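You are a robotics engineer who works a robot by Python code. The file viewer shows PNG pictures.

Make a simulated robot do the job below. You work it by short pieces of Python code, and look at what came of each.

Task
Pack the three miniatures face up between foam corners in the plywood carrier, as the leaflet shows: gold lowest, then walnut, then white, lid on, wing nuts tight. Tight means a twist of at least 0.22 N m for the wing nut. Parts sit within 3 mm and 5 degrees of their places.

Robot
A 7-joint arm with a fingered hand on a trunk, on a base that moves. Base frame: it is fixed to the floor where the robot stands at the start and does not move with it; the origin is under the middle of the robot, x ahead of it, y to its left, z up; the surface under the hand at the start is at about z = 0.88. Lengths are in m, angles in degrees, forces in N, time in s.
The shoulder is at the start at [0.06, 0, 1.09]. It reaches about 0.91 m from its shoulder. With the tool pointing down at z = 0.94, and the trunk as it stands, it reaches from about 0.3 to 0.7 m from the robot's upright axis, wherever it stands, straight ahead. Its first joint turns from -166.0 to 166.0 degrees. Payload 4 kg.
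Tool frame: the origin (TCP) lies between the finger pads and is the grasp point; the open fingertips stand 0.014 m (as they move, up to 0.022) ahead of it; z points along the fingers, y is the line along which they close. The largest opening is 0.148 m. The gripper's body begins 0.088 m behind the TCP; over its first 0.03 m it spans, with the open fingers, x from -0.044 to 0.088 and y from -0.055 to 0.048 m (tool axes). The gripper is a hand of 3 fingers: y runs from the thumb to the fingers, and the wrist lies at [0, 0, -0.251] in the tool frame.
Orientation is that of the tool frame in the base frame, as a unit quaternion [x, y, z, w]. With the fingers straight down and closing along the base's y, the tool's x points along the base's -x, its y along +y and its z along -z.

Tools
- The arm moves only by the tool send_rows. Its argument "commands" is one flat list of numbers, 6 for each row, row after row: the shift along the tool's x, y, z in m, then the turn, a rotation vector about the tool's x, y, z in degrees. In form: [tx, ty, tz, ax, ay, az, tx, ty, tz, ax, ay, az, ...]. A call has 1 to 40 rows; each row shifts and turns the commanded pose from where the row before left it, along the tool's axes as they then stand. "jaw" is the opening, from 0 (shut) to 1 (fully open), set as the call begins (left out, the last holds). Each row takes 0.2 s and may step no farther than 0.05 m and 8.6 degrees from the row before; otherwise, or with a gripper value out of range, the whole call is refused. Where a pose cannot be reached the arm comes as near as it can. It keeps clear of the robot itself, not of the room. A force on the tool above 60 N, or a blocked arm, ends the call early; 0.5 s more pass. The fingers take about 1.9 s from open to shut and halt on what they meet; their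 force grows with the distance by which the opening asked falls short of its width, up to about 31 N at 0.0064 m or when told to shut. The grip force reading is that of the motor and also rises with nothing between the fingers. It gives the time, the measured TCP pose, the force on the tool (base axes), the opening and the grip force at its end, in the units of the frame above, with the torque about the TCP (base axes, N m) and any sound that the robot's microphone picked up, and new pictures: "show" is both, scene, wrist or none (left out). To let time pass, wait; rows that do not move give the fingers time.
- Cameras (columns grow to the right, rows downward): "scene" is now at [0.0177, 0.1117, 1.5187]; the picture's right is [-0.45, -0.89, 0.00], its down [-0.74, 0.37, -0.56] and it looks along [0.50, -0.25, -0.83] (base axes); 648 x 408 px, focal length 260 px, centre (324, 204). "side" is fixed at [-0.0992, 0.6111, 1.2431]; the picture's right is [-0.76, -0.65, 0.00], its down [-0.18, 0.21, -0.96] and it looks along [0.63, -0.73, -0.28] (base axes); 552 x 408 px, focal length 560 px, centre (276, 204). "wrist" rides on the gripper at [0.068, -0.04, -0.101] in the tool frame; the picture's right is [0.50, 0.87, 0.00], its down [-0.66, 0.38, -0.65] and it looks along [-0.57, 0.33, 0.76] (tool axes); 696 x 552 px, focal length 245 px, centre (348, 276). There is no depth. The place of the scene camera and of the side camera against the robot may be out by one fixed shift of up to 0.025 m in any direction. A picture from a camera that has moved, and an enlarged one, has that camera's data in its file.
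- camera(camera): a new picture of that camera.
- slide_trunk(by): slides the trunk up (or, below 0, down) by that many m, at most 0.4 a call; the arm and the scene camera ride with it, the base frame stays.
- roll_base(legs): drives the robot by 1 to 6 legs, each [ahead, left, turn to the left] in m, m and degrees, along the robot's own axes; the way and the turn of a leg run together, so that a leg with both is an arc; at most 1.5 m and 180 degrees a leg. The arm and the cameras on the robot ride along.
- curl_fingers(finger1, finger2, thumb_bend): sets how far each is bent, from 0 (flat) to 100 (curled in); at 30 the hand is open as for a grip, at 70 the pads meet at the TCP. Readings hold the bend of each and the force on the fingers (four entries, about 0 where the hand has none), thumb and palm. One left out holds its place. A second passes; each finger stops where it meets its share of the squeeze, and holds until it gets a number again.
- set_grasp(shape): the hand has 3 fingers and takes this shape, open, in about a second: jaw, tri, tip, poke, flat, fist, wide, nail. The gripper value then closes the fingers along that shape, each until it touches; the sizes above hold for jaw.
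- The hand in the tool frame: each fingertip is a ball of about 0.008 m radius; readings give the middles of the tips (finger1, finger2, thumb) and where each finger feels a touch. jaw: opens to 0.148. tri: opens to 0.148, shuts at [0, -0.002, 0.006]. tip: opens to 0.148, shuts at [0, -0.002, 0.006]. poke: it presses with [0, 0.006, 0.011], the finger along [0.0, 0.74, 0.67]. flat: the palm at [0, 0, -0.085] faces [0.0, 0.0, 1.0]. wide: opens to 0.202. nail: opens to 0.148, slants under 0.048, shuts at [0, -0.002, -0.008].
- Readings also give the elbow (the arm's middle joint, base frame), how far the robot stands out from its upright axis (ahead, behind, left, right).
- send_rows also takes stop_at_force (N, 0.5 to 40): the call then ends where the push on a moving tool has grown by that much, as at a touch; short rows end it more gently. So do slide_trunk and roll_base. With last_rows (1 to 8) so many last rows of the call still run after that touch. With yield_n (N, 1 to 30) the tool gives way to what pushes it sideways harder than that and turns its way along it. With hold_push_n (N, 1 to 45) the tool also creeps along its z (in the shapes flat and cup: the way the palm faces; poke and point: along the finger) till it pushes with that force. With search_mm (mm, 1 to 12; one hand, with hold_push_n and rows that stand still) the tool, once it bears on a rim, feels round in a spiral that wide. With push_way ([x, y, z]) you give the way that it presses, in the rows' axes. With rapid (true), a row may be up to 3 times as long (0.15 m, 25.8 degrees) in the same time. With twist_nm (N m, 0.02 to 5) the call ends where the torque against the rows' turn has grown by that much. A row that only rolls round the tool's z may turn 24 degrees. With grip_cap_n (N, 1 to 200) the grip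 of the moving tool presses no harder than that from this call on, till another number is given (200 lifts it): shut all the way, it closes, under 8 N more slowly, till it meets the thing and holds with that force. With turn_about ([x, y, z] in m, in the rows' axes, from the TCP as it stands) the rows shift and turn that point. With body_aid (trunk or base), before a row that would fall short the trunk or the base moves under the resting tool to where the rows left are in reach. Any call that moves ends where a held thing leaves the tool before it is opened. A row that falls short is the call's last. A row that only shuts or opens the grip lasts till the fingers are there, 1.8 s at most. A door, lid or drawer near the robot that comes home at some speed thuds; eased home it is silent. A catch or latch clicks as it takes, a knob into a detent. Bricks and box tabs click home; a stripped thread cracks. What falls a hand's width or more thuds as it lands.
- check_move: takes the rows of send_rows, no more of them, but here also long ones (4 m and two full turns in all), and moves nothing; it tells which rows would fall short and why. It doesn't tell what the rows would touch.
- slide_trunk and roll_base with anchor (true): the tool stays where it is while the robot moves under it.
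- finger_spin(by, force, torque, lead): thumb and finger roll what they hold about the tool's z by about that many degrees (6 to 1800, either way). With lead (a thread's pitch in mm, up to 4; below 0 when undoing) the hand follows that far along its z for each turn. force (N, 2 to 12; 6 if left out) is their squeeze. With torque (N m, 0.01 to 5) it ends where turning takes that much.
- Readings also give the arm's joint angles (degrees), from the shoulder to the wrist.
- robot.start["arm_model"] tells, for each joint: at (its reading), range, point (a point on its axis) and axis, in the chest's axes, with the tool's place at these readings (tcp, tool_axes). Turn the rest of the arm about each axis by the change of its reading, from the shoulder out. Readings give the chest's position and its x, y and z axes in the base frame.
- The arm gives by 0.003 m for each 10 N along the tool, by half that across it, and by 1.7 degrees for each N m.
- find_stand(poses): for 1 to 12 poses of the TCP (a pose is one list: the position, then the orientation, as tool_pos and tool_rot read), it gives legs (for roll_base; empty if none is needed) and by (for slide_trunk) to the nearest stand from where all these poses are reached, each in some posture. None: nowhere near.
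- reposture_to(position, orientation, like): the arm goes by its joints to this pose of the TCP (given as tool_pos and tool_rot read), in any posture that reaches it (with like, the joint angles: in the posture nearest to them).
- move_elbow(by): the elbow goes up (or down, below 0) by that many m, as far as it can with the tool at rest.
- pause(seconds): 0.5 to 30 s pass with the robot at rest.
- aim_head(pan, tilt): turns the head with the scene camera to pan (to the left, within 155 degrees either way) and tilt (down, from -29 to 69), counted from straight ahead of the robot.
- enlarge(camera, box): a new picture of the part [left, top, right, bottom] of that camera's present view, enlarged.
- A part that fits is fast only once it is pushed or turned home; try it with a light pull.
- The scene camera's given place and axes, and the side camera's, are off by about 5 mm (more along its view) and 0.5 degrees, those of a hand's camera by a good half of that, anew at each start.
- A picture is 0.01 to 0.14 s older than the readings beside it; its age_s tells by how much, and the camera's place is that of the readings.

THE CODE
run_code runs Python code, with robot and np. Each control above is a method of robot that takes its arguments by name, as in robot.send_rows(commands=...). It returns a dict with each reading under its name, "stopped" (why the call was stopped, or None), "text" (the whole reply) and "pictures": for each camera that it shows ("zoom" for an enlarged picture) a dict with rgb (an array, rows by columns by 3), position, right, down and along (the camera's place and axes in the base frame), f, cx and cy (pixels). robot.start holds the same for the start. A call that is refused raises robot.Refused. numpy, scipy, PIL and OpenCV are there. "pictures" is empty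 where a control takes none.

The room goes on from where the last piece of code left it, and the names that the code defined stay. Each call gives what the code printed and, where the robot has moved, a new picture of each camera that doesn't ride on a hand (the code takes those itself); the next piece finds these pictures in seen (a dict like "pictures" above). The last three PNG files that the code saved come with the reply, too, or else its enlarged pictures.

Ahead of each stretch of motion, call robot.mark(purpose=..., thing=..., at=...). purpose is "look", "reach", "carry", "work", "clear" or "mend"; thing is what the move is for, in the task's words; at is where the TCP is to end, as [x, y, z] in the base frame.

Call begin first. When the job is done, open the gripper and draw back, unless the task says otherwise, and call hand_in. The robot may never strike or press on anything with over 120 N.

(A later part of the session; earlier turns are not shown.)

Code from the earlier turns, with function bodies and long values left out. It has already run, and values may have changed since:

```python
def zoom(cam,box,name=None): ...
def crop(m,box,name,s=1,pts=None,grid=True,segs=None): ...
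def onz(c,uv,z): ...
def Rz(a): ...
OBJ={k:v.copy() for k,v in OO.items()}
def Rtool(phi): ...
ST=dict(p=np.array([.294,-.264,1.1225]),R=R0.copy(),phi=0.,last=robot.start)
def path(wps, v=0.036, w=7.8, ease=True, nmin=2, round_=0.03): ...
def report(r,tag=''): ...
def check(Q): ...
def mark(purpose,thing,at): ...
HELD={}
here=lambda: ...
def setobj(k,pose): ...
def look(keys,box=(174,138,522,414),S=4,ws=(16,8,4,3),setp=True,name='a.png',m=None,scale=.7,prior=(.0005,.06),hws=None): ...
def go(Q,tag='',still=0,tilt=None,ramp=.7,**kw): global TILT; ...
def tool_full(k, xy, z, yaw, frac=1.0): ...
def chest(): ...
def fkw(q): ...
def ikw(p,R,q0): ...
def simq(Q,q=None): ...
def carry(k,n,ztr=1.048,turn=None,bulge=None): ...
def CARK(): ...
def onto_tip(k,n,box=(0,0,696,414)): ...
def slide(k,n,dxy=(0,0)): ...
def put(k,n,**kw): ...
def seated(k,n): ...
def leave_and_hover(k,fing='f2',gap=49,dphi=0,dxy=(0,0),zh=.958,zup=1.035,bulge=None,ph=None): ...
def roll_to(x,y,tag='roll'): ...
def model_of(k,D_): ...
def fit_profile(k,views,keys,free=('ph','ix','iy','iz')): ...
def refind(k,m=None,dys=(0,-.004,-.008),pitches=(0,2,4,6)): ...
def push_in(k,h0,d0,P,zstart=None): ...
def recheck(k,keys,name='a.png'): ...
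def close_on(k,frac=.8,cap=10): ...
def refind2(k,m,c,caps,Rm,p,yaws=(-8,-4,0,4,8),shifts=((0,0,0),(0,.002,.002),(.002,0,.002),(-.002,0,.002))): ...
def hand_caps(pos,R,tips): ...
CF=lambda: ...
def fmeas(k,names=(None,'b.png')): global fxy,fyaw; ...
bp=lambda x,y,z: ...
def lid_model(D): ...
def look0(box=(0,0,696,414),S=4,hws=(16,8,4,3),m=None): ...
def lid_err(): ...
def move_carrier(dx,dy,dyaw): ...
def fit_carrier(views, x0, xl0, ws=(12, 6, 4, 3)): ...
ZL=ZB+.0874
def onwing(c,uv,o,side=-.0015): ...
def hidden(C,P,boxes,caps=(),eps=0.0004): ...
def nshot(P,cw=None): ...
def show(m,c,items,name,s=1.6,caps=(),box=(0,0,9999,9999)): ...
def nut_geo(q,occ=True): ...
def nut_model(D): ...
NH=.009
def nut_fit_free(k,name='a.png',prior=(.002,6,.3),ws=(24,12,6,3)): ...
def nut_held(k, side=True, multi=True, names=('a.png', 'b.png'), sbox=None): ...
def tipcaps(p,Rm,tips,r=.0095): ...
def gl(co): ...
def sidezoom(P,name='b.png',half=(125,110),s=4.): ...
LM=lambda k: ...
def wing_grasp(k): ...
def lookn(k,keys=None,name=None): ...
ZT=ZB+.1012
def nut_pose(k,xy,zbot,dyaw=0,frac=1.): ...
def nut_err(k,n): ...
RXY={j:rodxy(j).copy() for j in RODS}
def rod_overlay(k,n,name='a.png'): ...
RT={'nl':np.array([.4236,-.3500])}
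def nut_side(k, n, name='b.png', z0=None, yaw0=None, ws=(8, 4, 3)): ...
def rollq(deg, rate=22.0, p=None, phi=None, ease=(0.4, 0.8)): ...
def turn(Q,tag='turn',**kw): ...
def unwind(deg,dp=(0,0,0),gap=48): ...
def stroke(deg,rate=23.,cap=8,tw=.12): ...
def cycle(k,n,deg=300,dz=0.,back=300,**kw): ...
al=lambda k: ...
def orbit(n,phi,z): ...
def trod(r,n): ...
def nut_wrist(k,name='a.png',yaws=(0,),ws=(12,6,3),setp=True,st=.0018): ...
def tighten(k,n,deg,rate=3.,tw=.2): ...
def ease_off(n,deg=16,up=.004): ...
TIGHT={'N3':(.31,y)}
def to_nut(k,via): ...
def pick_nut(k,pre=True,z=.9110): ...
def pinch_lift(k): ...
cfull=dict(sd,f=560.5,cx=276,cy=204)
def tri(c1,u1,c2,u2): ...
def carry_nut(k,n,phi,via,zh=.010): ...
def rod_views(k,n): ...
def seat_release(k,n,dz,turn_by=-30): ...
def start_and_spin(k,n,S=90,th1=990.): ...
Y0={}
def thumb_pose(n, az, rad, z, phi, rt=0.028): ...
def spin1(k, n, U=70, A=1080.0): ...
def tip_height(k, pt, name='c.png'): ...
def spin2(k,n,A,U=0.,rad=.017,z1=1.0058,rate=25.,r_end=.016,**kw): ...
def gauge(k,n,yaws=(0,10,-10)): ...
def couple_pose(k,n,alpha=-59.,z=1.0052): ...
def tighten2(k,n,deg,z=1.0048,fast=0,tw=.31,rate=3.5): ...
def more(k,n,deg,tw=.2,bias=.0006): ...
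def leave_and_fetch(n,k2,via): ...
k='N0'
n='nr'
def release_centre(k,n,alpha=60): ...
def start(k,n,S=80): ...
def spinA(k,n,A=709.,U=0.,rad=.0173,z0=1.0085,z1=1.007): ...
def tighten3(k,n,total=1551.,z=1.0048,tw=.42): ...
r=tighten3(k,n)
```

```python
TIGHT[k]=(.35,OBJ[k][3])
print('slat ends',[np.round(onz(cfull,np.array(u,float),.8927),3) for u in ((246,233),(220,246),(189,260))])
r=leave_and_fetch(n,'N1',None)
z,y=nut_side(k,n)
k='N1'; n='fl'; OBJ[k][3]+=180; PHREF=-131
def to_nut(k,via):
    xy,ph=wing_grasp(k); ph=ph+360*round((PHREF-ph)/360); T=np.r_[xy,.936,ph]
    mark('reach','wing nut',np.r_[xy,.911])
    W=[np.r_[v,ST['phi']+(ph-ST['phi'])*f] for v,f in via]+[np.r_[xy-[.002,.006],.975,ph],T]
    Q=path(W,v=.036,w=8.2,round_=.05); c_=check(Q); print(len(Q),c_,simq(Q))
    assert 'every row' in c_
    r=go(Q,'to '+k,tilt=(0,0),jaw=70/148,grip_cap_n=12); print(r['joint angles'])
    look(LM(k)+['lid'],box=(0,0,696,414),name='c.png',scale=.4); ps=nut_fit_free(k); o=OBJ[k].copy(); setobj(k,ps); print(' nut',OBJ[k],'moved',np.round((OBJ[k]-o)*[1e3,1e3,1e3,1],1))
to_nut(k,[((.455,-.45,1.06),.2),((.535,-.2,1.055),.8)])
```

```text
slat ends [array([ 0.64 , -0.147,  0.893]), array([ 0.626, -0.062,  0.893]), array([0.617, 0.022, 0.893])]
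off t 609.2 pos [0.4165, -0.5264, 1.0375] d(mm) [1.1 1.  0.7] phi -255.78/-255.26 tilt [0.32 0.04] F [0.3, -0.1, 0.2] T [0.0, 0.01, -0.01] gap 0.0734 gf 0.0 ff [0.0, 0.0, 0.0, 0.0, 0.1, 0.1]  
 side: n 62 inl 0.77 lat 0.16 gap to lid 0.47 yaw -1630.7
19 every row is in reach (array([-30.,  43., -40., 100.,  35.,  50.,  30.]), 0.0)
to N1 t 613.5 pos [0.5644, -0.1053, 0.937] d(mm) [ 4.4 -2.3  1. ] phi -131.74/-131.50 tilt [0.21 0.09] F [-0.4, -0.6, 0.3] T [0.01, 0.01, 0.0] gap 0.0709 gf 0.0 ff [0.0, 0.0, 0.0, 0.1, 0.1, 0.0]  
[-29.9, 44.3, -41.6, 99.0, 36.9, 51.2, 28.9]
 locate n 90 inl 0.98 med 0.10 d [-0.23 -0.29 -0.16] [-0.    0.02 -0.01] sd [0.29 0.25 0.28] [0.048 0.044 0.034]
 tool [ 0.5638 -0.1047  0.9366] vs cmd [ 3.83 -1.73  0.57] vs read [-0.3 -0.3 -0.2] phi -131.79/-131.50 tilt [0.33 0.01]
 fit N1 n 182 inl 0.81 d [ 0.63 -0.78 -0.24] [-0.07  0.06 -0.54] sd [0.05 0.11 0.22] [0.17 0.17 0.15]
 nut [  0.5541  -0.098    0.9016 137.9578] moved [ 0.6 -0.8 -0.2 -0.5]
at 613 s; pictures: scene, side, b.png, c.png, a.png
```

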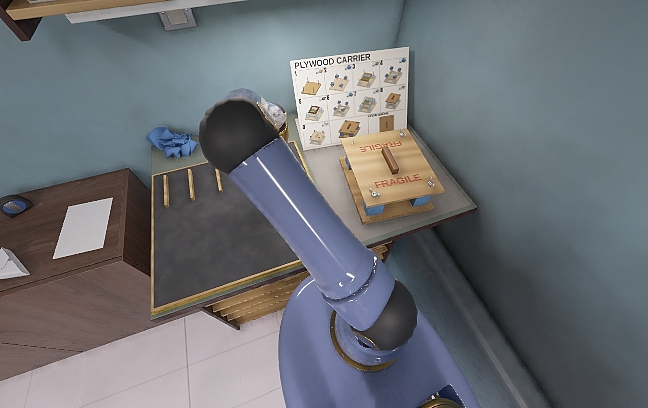

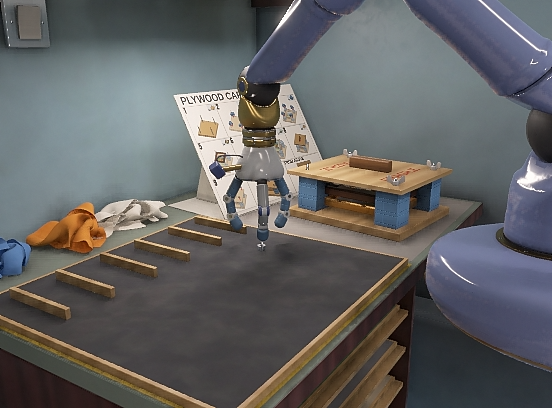

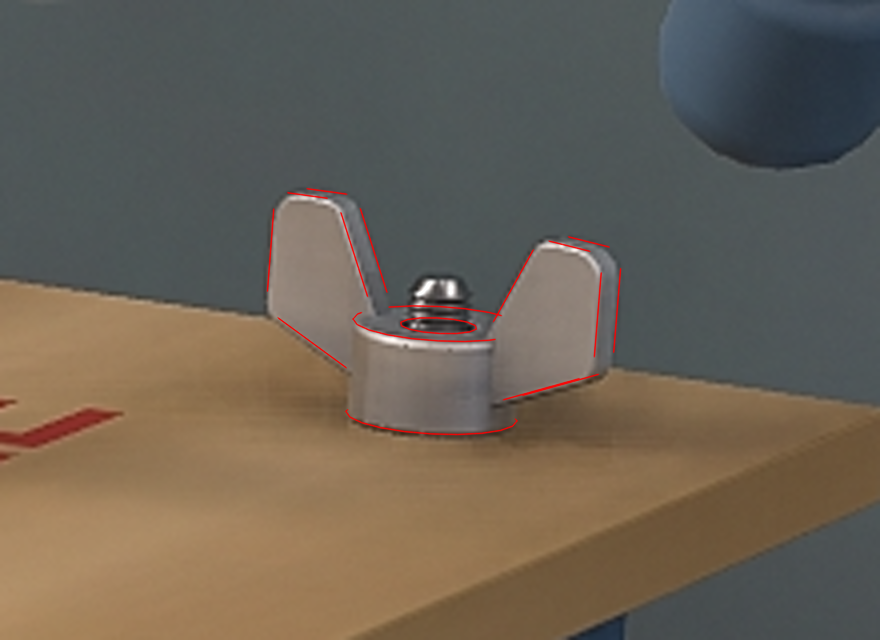

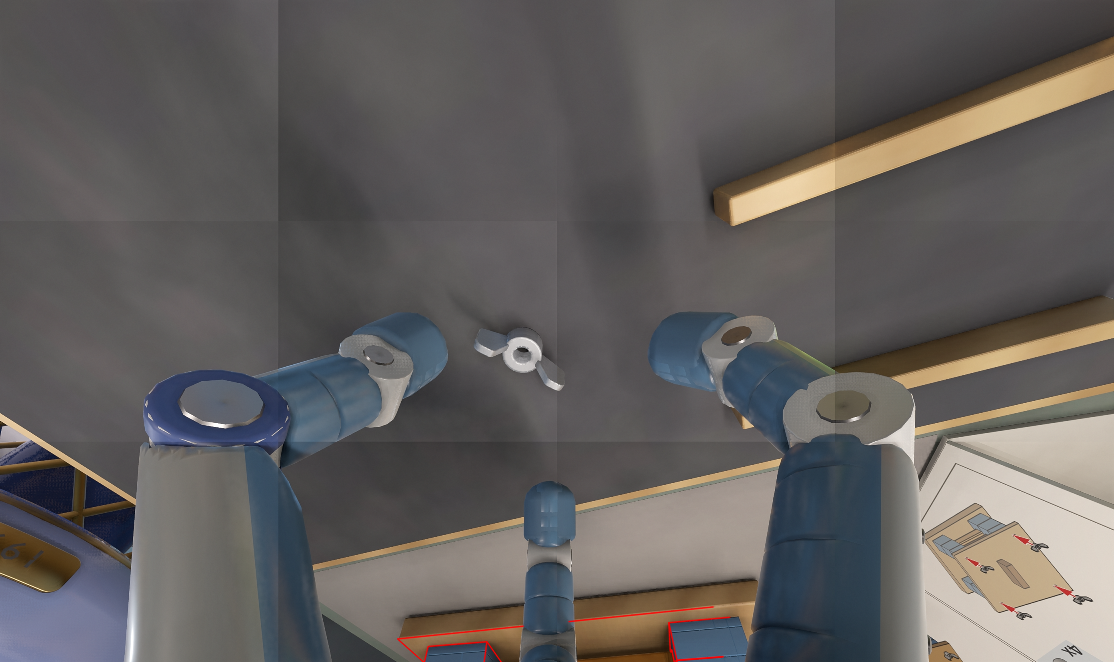

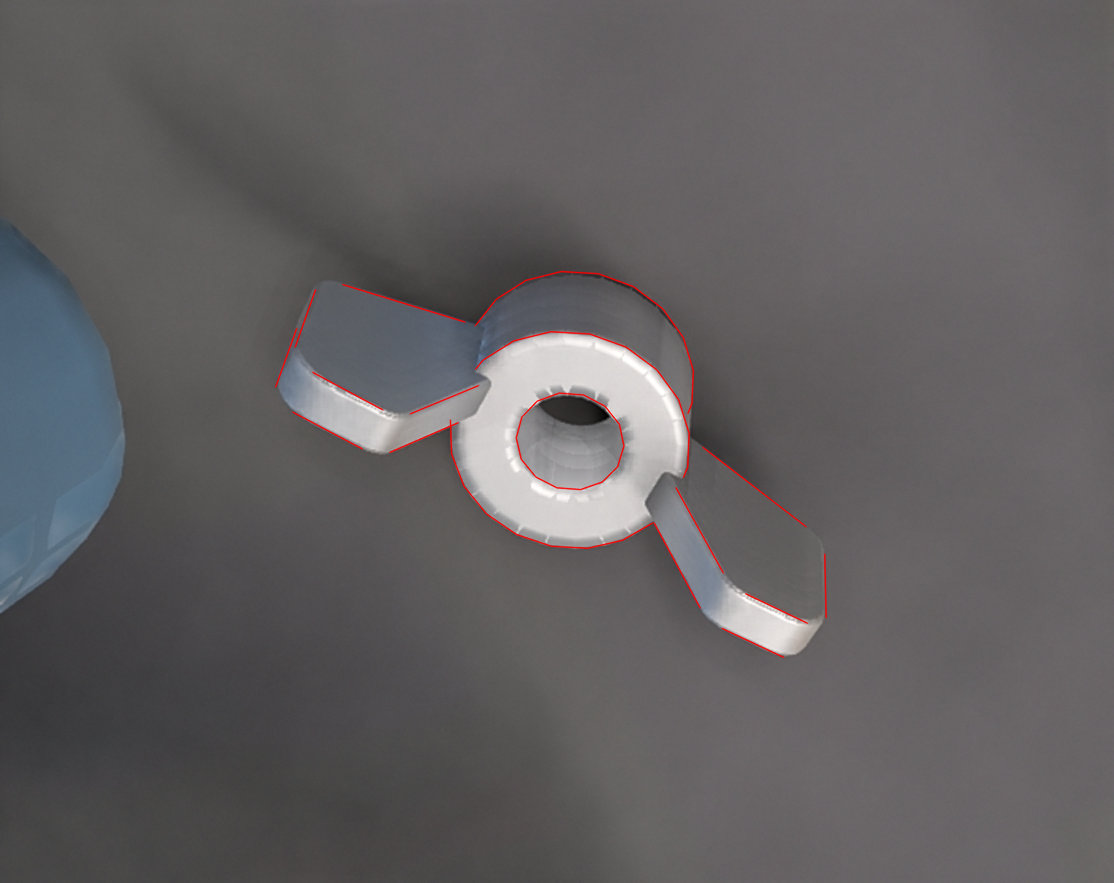

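```python
OBJ[k][2]=.9018
r=robot.curl_fingers(finger1=63.5,finger2=63.5); ST['last']=r; print(r['fingertips'])
o=OBJ[k]; xy=o[:2]-.0095*Rz(o[3])[:2,0]+[.0008,-.0003]; ph=o[3]+90-360; z=.9103
r=go(path([np.r_[xy,z+.014,ph],np.r_[xy,z,ph]],v=.008,round_=.006,nmin=4),'down',stop_at_force=4)
nut_wrist(k,setp=False,st=.0012); t=ST['tipsn']; print(np.round(t,1))
mid=(t[0,1]+t[1,1])/2; xr=(t[0,0]+t[1,0])/2+(abs(t[0,1]-t[1,1])/2-7.4)*np.tan(np.radians(30)); print('side off',mid,'along',xr)
if abs(mid)<2 and -16.3<xr<-12 and not r['stopped']:
    r=pinch_lift(k); print(r['bend'])
    m=zoom('wrist',[270,196,386,288]); crop(m,[0,0,9999,9999],'b.png',1.2,grid=False);
```

```text
[[0.0234, 0.0143, 0.0074], [-0.0237, 0.0148, 0.0074], [-0.0003, -0.0436, 0.006]]
down t 616.3 pos [0.5622, -0.1033, 0.9104] d(mm) [0.2 1.4 0.1] phi -132.20/-132.04 tilt [0.1  0.05] F [-0.1, -0.1, 0.6] T [0.02, 0.01, 0.02] gap 0.0414 gf 0.1 ff [0.0, 0.0, 0.1, 0.0, 0.0, 0.0]  
 wrist: inl 179 / 216 tool vs read [-0.59 -0.79  0.01] tool off nut [ 7.48 -6.07  8.61] vs cmd [-0.4  0.6  0.1] yaw 138.0 alpha 90.0
[[-20.2 -19.3   2.8]
 [-19.8  17.5   2.8]
 [ 34.   -0.3   2.7]]
side off -0.8887845403434138 along -13.612191747038027
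pinch t 617.6 pos [0.5622, -0.1032, 0.9108] d(mm) [0.2 1.5 0.5] phi -132.20/-132.04 tilt [ 0.26 -0.01] F [-0.4, 0.7, -0.6] T [-0.03, 0.01, 0.03] gap 0.0313 gf 3.0 ff [3.0, 2.9, 0.0, 0.1, 0.1, 0.0]  
[[0.0069, 0.0034, 0.0037], [-0.0082, 0.0022, 0.0038], [-0.0003, -0.0436, 0.006]] [[0.0011, 0.0029, 0.0043], [-0.0018, 0.0029, 0.0048], None]
[71.0, 70.0, 51.0]
at 618 s; pictures: scene, side, a.png, b.png
```

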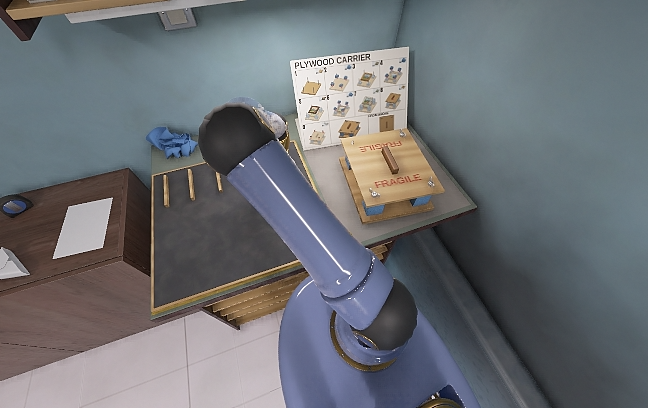

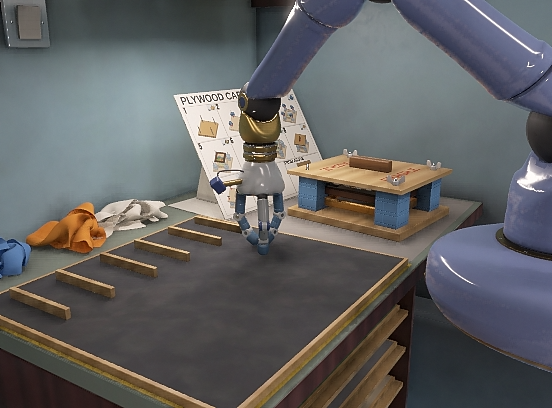

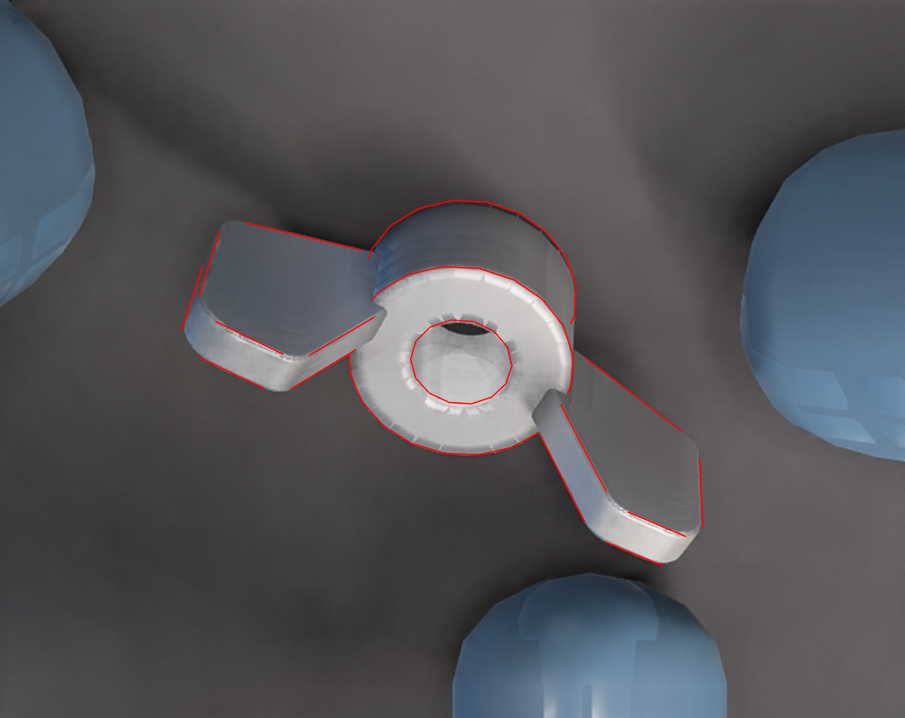

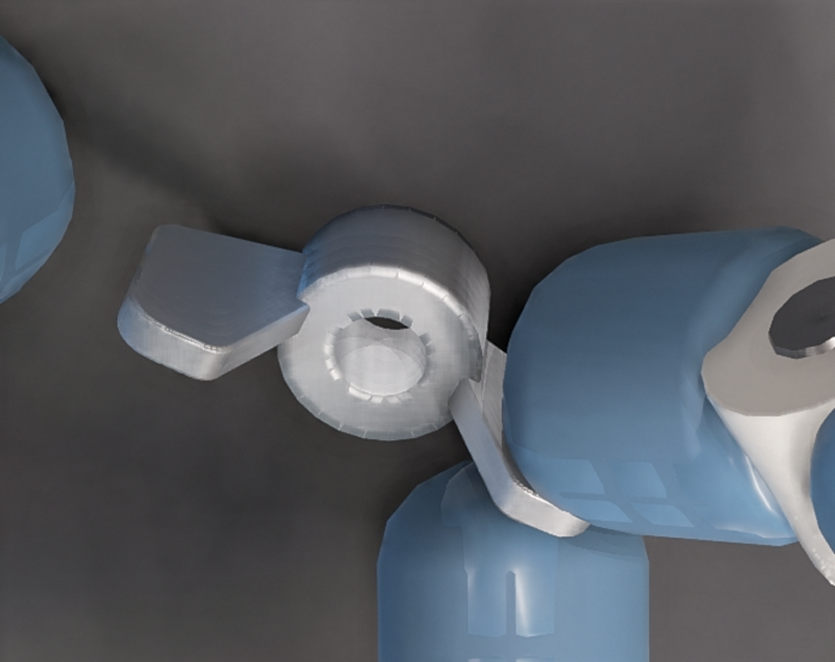

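```python
def carry_nut(k,n,phi,via,zh=.010):
    OBJ[k][2]=-1; th=HELD[k][1]; xy=RXY[n]-(Rtool(phi)@th)[:2]; T=np.r_[xy,ZT+zh+NH+th[2],phi]; p=here()
    mark('carry','wing nut',T-[0,0,zh+.005,0])
    W=[p+[0,0,.03,4]]+[np.r_[v,p[3]+(phi-p[3])*f] for v,f in via]+[np.r_[xy,1.052,phi-6],T]
    Q=path(W,v=.03,w=8,round_=.04); c_=check(Q); print(len(Q),c_,simq(Q)); assert 'every row' in c_
    return go(Q,'carry',tilt=(0,0))
r=carry_nut(k,n,30,[((.585,-.2,1.055),.5)],zh=.009)
print(r['joint angles'],r['fingertips'])
lookn(k,keys=LM(k)+['lid','N3','N2','N0'],name='c.png')
nut_held(k,side=True,multi=True,names=(None,'b.png')); nut_err(k,n); rod_overlay(k,n)
```

```text
23 every row is in reach (array([  18.,   40.,  -13.,   76.,    9.,   65., -137.]), 0.0)
carry t 622.6 pos [0.6328, -0.3374, 1.0279] d(mm) [-2.7  0.6 -0.1] phi 29.80/30.00 tilt [-0.14  0.08] F [0.2, 0.2, -0.9] T [0.02, -0.01, 0.0] gap 0.032 gf 6.8 ff [6.4, 6.4, 0.0, 0.0, 0.0, 0.0]  
[19.5, 39.1, -10.9, 77.2, 7.4, 64.4, -136.0] [[0.0069, 0.0034, 0.0037], [-0.007, 0.0042, 0.0048], [-0.0003, -0.0436, 0.006]]
 locate n 14 inl 0.64 med 0.46 d [-0.34  0.88  0.14] [ 0.03 -0.03 -0.02] sd [0.24 0.23 0.43] [0.057 0.057 0.059]
 tool [ 0.6324 -0.3375  1.0273] vs cmd [-3.1   0.45 -0.66] vs read [-0.4  0.9  0.2] phi 29.82/30.00 tilt [-0.33  0.06]
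 nut [(180, 0.71), (13, 0.69)] in hand [ -1.14 -10.98   9.59] yaw-phi -86.7 tilt [0.8 4.5] sd [0.06 0.06 0.12 0.19 0.19 0.21]
 bore off [-2.6   0.65] bottom over tip 7.3 tilt [0.8 4.5]
at 623 s; pictures: scene, side, c.png, b.png, a.png
```

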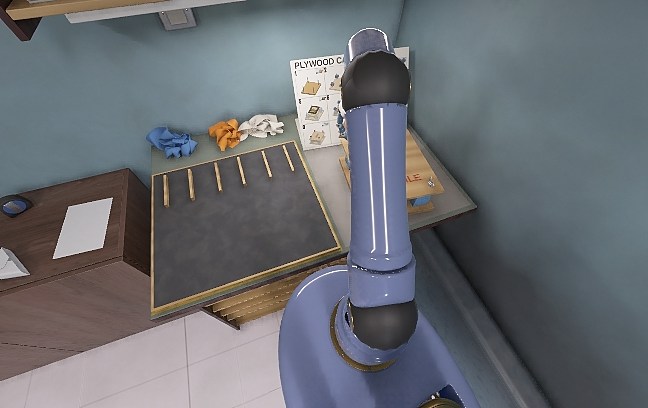

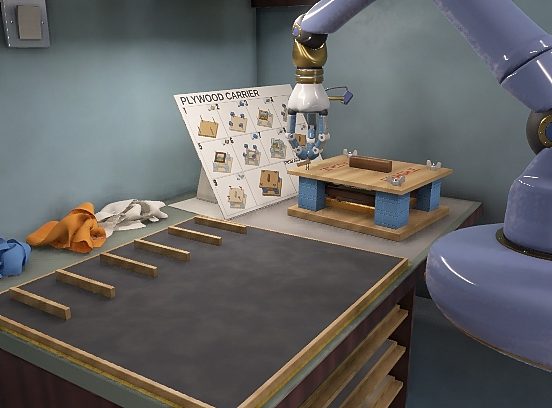

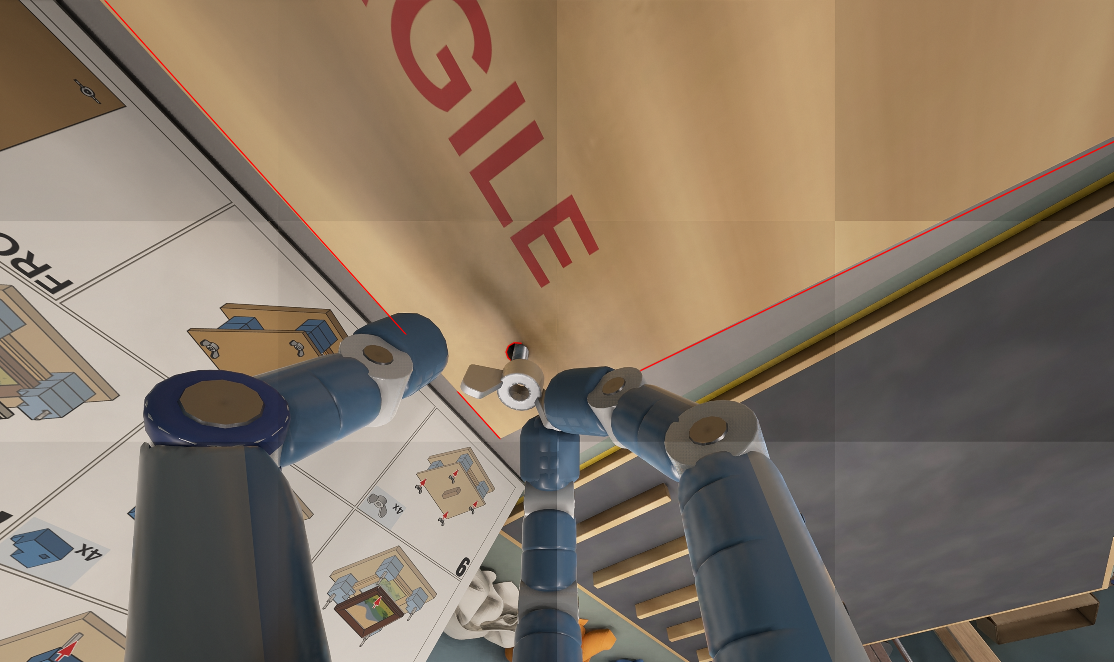

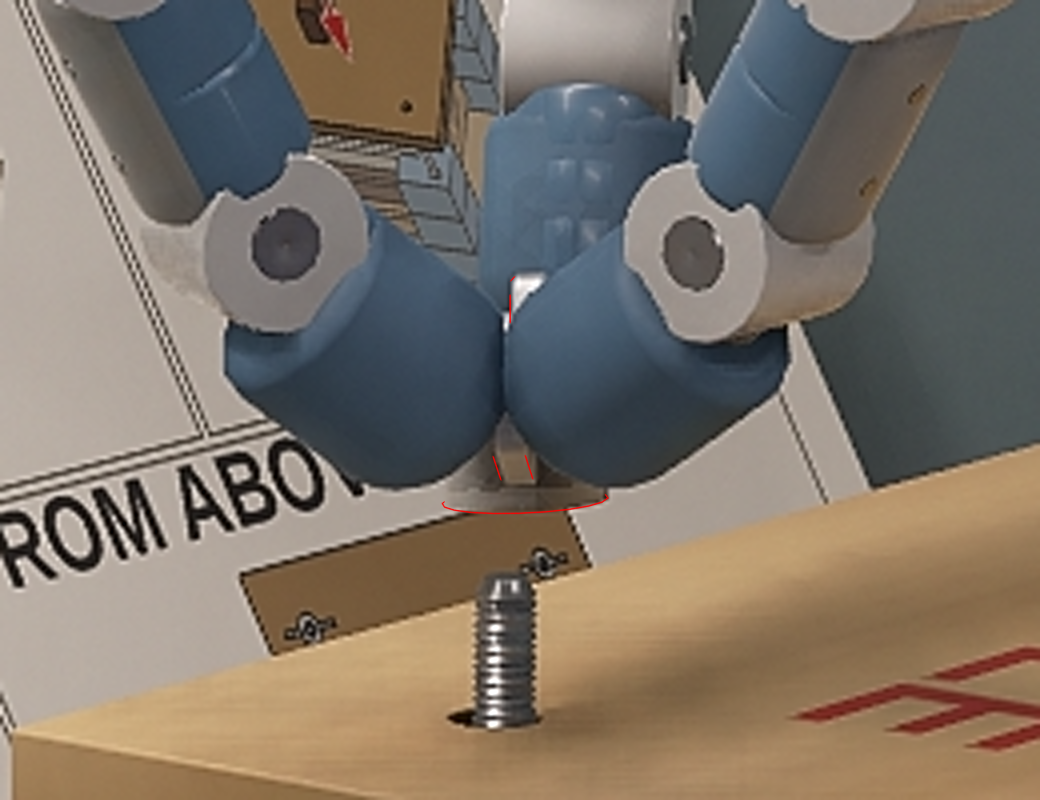

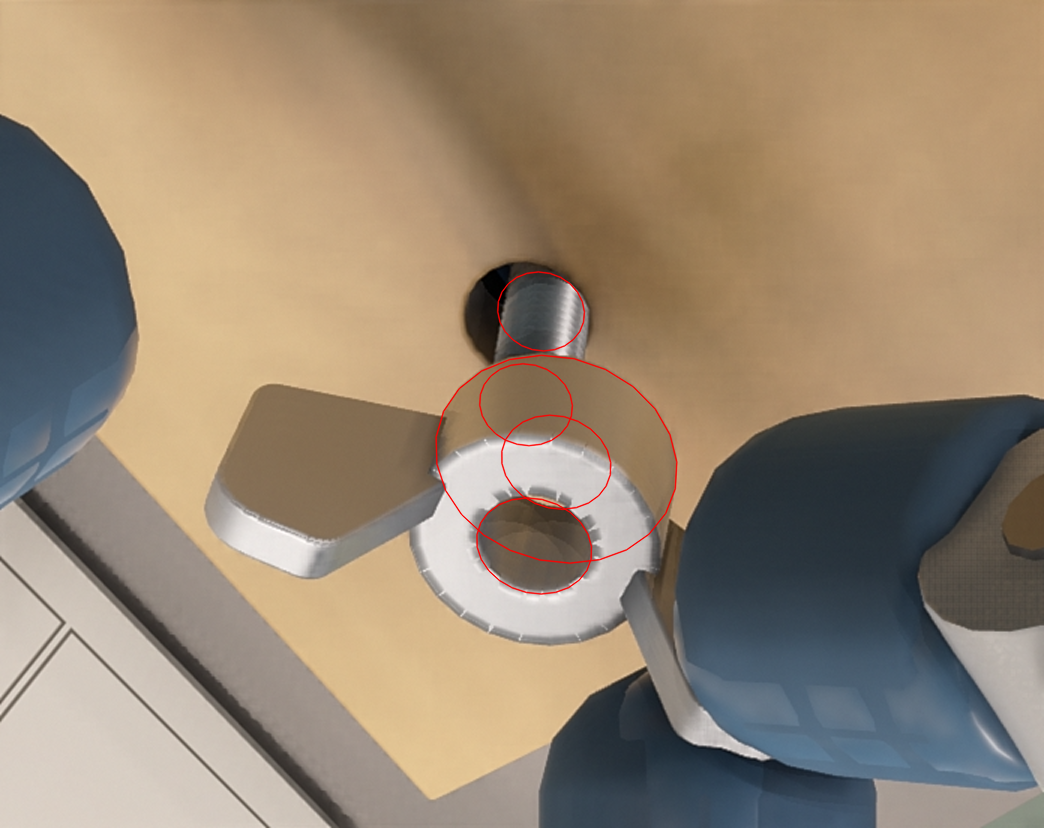

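```python
T,tl=nut_pose(k,RXY[n]+[-.0013,.0003],ZT+.003); print(T,tl)
Q=path([T+[0,0,.0015,0],T],v=.0025,nmin=4,round_=.002); print(check(Q))
r=go(Q,'down',tilt=tl,stop_at_force=3)
lookn(k,keys=LM(k)+['lid','N3','N2','N0'])
nut_held(k,side=True,multi=False,names=(None,None)); nut_err(k,n); rod_overlay(k,n)
ms,cs=sidezoom(np.r_[RXY[n],ZT+.002],'b.png',half=(80,60),s=6)
```

```text
[ 0.6323 -0.3376  1.0224 30.    ] [-0.8147 -4.451 ]
every row is in reach
down t 623.9 pos [0.6339, -0.3389, 1.0222] d(mm) [ 1.6 -1.3 -0.2] phi 29.69/30.00 tilt [-0.88 -4.73] F [-0.1, -0.2, -1.1] T [-0.02, 0.04, 0.0] gap 0.032 gf 6.7 ff [6.3, 6.4, 0.0, 0.1, 0.0, 0.0]  
 locate n 12 inl 0.67 med 0.50 d [-0.49  0.32 -0.22] [ 0.01 -0.01 -0.03] sd [0.3  0.26 0.41] [0.057 0.057 0.056]
 tool [ 0.6339 -0.3385  1.0216] vs cmd [ 1.63 -0.88 -0.8 ] vs read [-0.5  0.4 -0.2] phi 29.69/30.00 tilt [-0.68 -4.67]
 nut [(173, 0.61), (13, 0.31)] in hand [ -1.42 -10.89   9.94] yaw-phi -86.7 tilt [0.5 0.6] sd [0.08 0.07 0.15 0.19 0.2  0.23]
 bore off [ 0.49 -0.23] bottom over tip 1.8 tilt [0.5 0.6]
at 624 s; pictures: scene, side, a.png, b.png
```

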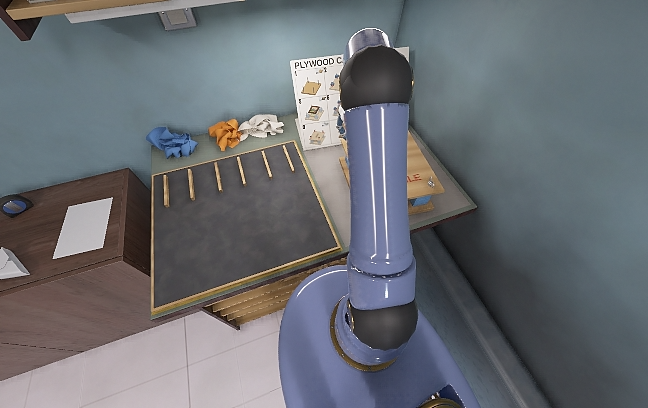

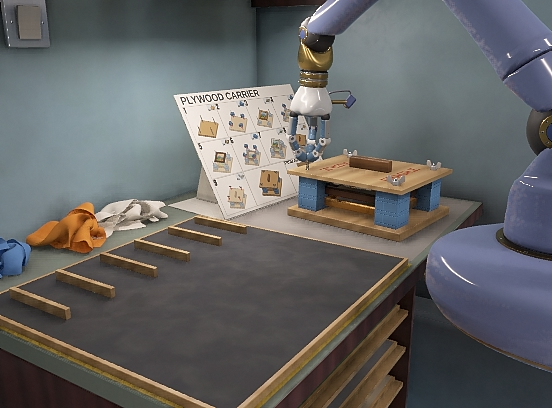

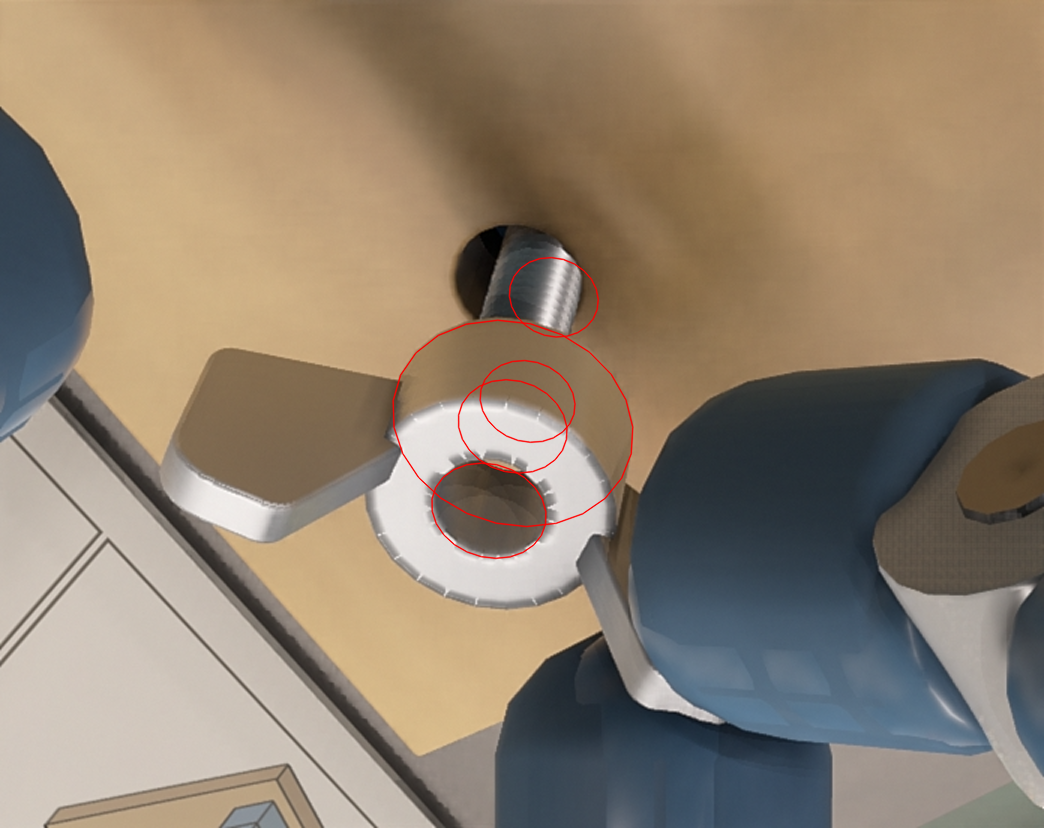

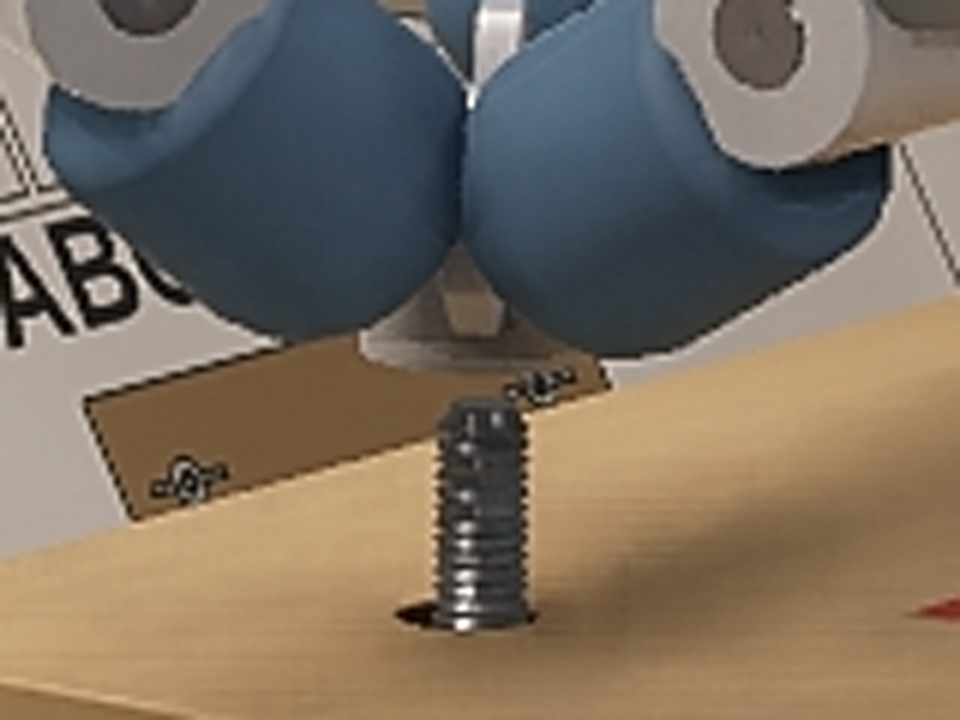

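```python
T=here()+[.0003,-.0007,-.0108,0]
r=go(path([T+[0,0,.0093,0],T],v=.0017,nmin=4,round_=.001),'on',stop_at_force=2.5)
print(r['fingertips'])
rod_views(k,n)
```

```text
on t 626.0 pos [0.6327, -0.3381, 1.0127] d(mm) [-1.5  1.1  1.9] phi 29.69/30.00 tilt [-0.88 -4.73] F [0.5, -0.1, -0.7] T [0.0, -0.01, -0.01] gap 0.032 gf 6.3 ff [6.5, 6.5, 0.0, 0.1, 0.1, 0.0]  
[[0.0069, 0.0034, 0.0037], [-0.0082, 0.0047, 0.0056], [-0.0003, -0.0436, 0.006]]
at 626 s; pictures: scene, side, b.png, a.png
```

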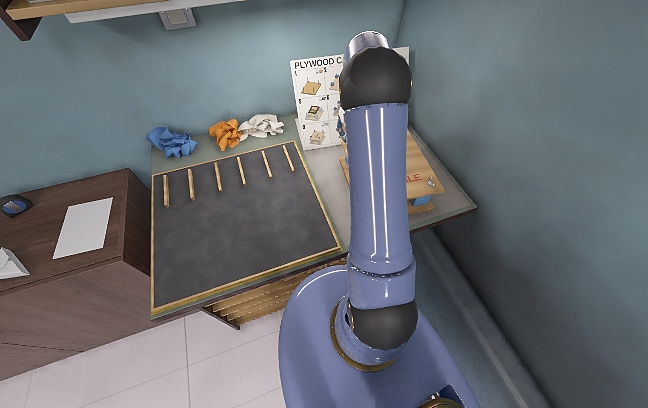

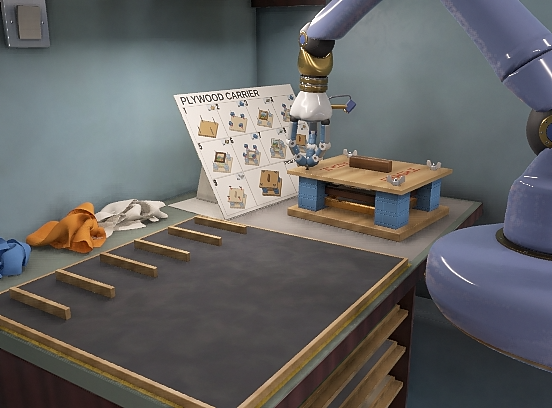

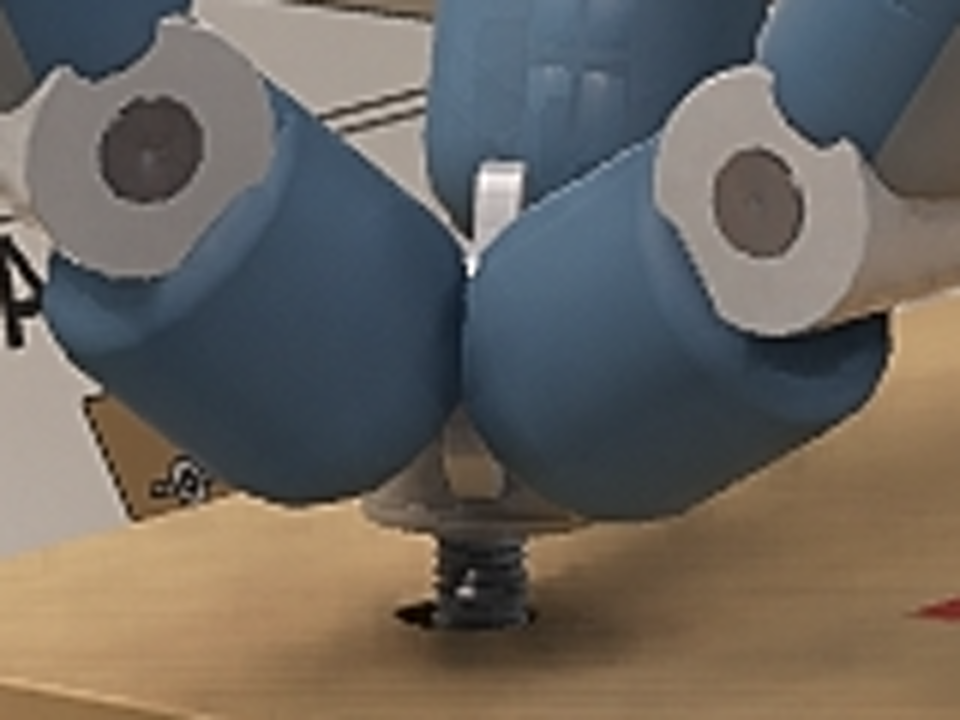

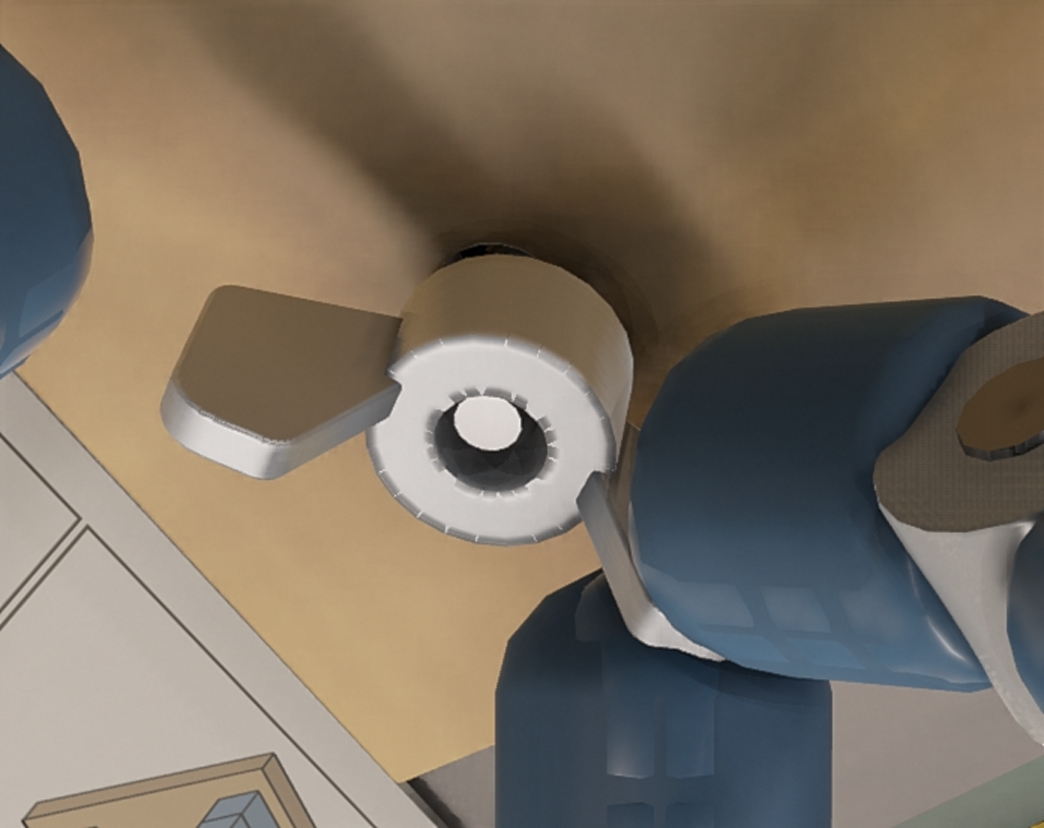

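```python
pt,h=release_centre(k,n); print(ST['last']['joint angles'])
```

```text
rod [ 0.6412 -0.3476] [ 0.0009 -0.001 ] yaw -56.38301785046192
centre t 628.0 pos [0.6414, -0.3453, 1.0089] d(mm) [0.2 2.3 1.7] phi 3.21/3.62 tilt [ 0.24 -0.22] F [-0.6, 0.1, 0.1] T [-0.02, -0.02, 0.03] gap 0.0624 gf 0.0 ff [0.0, 0.1, 0.0, 0.0, 0.0, 0.1]  
 wrist: inl 162 / 208 tool vs read [-0.04 -0.64  0.01] tool off nut [0.19 1.62 7.81] vs cmd [0.2 1.6 1.7] yaw -57.9 alpha 61.5
[[-33.7 -18.9   1.5]
 [ -2.   39.4   2.1]
 [ 33.8 -18.2   1.7]]
 tip over hub 0.3 mm, r 2.0, score 8.9
 side: n 53 inl 0.70 lat 0.02 gap to lid 4.15 yaw -57.2
[16.5, 42.5, -17.3, 75.7, 13.1, 63.6, -113.6]
at 628 s; pictures: scene, side, a.png, c.png, b.png
```

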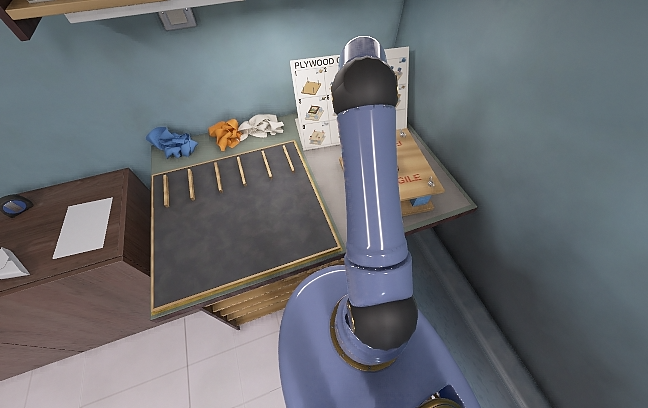

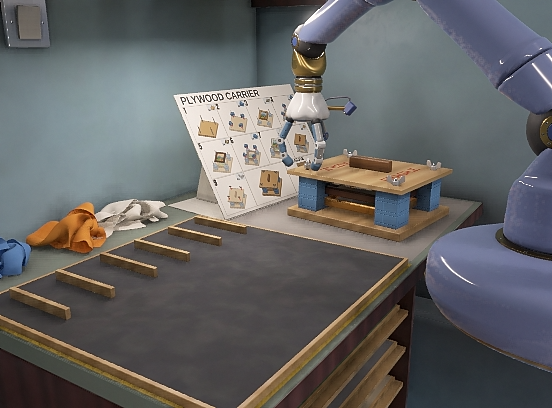

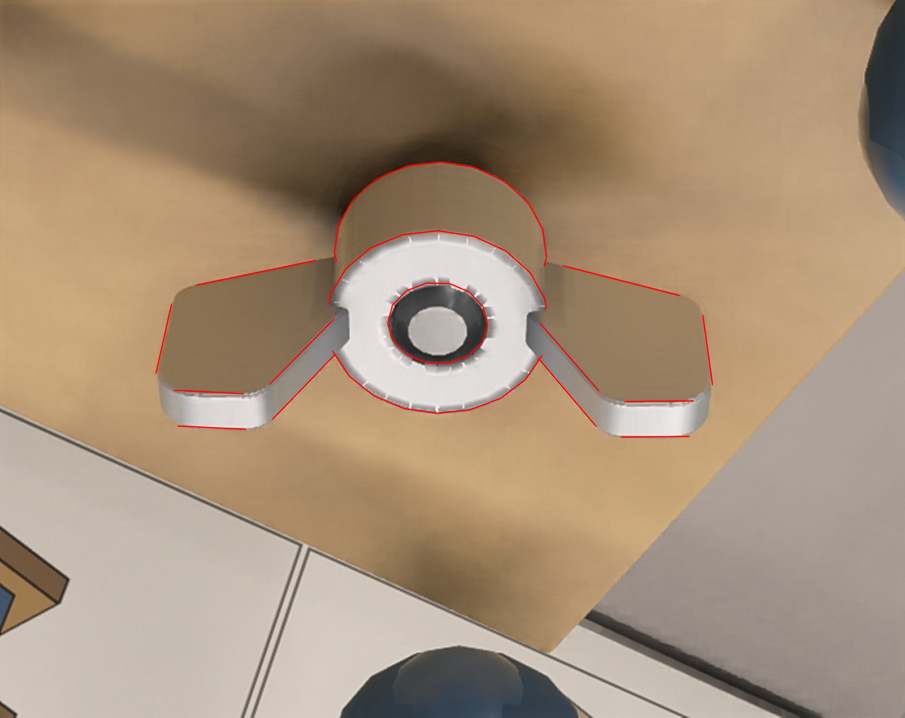

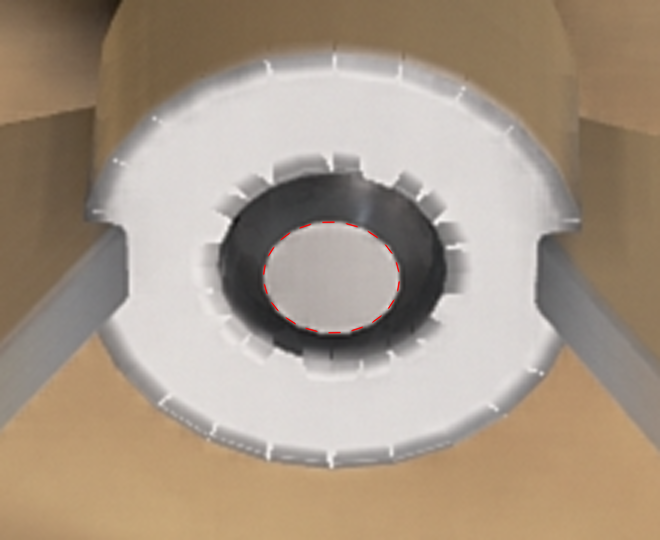

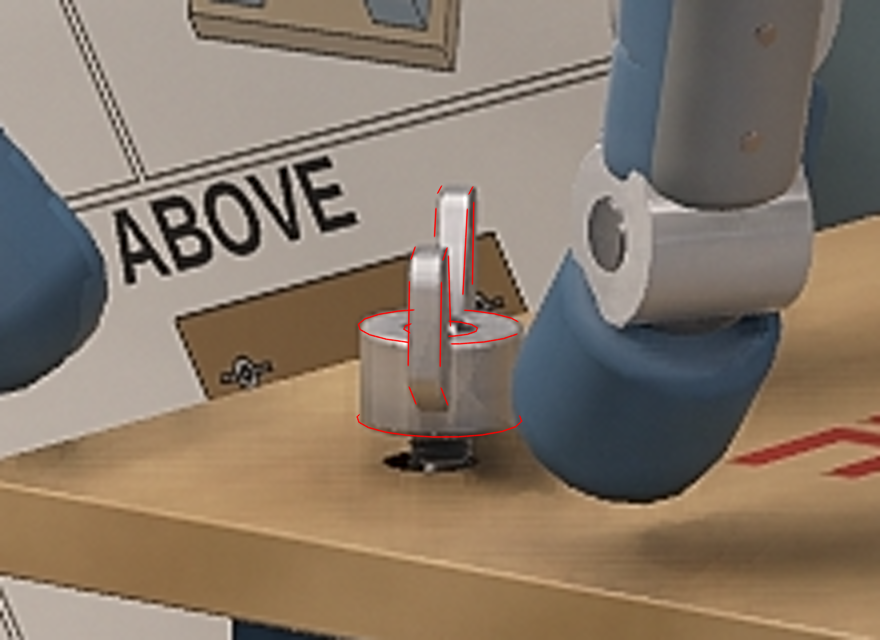

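```python
ST['p']=ST['p']+[0,.0006,.0006]
r=start(k,n)
if not r['stopped']: r,pt=spinA(k,n,rad=.0168,z0=1.0085,z1=1.0068)
```

```text
start t 630.6 pos [0.6411, -0.3458, 1.0096] d(mm) [-0.1  1.2  1.8] phi -76.60/-76.38 tilt [-0.1 -0.5] F [1.3, 0.6, 3.4] T [-0.04, -0.03, 0.04] gap 0.0128 gf 7.8 ff [4.3, 7.6, 0.1, 0.1, 2.4, 0.0]  
  phi -76.4 q7 -41.7 [[0.0106, 0.0016, 0.0043], [-0.0082, 0.0058, 0.0038], [0.0001, -0.0082, 0.0028]] [[0.0066, 0.0049, 0.0041], [-0.0061, 0.004, 0.0114], [-0.0011, -0.0078, 0.0083]]
29 every row is in reach
spin t 637.5 pos [0.6518, -0.3497, 1.0074] d(mm) [-1.6 -1.9  0.6] phi -76.68/-76.38 tilt [0. 0.] F [0.8, -2.2, 0.7] T [-0.02, 0.04, 0.05] gap 0.0389 gf 0.0 ff [0.1, 0.0, 0.0, 0.0, 2.0, 0.0]  
[[0.0246, 0.0135, 0.0056], [-0.0241, 0.0141, 0.0057], [0.0006, -0.0314, 0.007]] [None, None, [0.0062, -0.0289, 0.0066]] [8.1, 48.1, -33.9, 71.4, 26.6, 68.1, -41.2]
 wrist: inl 146 / 201 tool vs read [1.72 0.14 0.07] tool off nut [12.34 -1.99  8.24] vs cmd [ 0.1 -1.7  0.7] yaw -716.4 alpha -80.0
[[ 21.3  23.8   2.6]
 [ 30.2 -24.1   2.5]
 [-18.9  -7.6   1.3]]
 tip over hub 2.0 mm, r 2.0, score 7.8
 side: n 50 inl 0.66 lat -0.01 gap to lid 2.29 yaw -718.0
turned 658, by the tip 612
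at 638 s; pictures: scene, side, a.png, c.png, b.png
```

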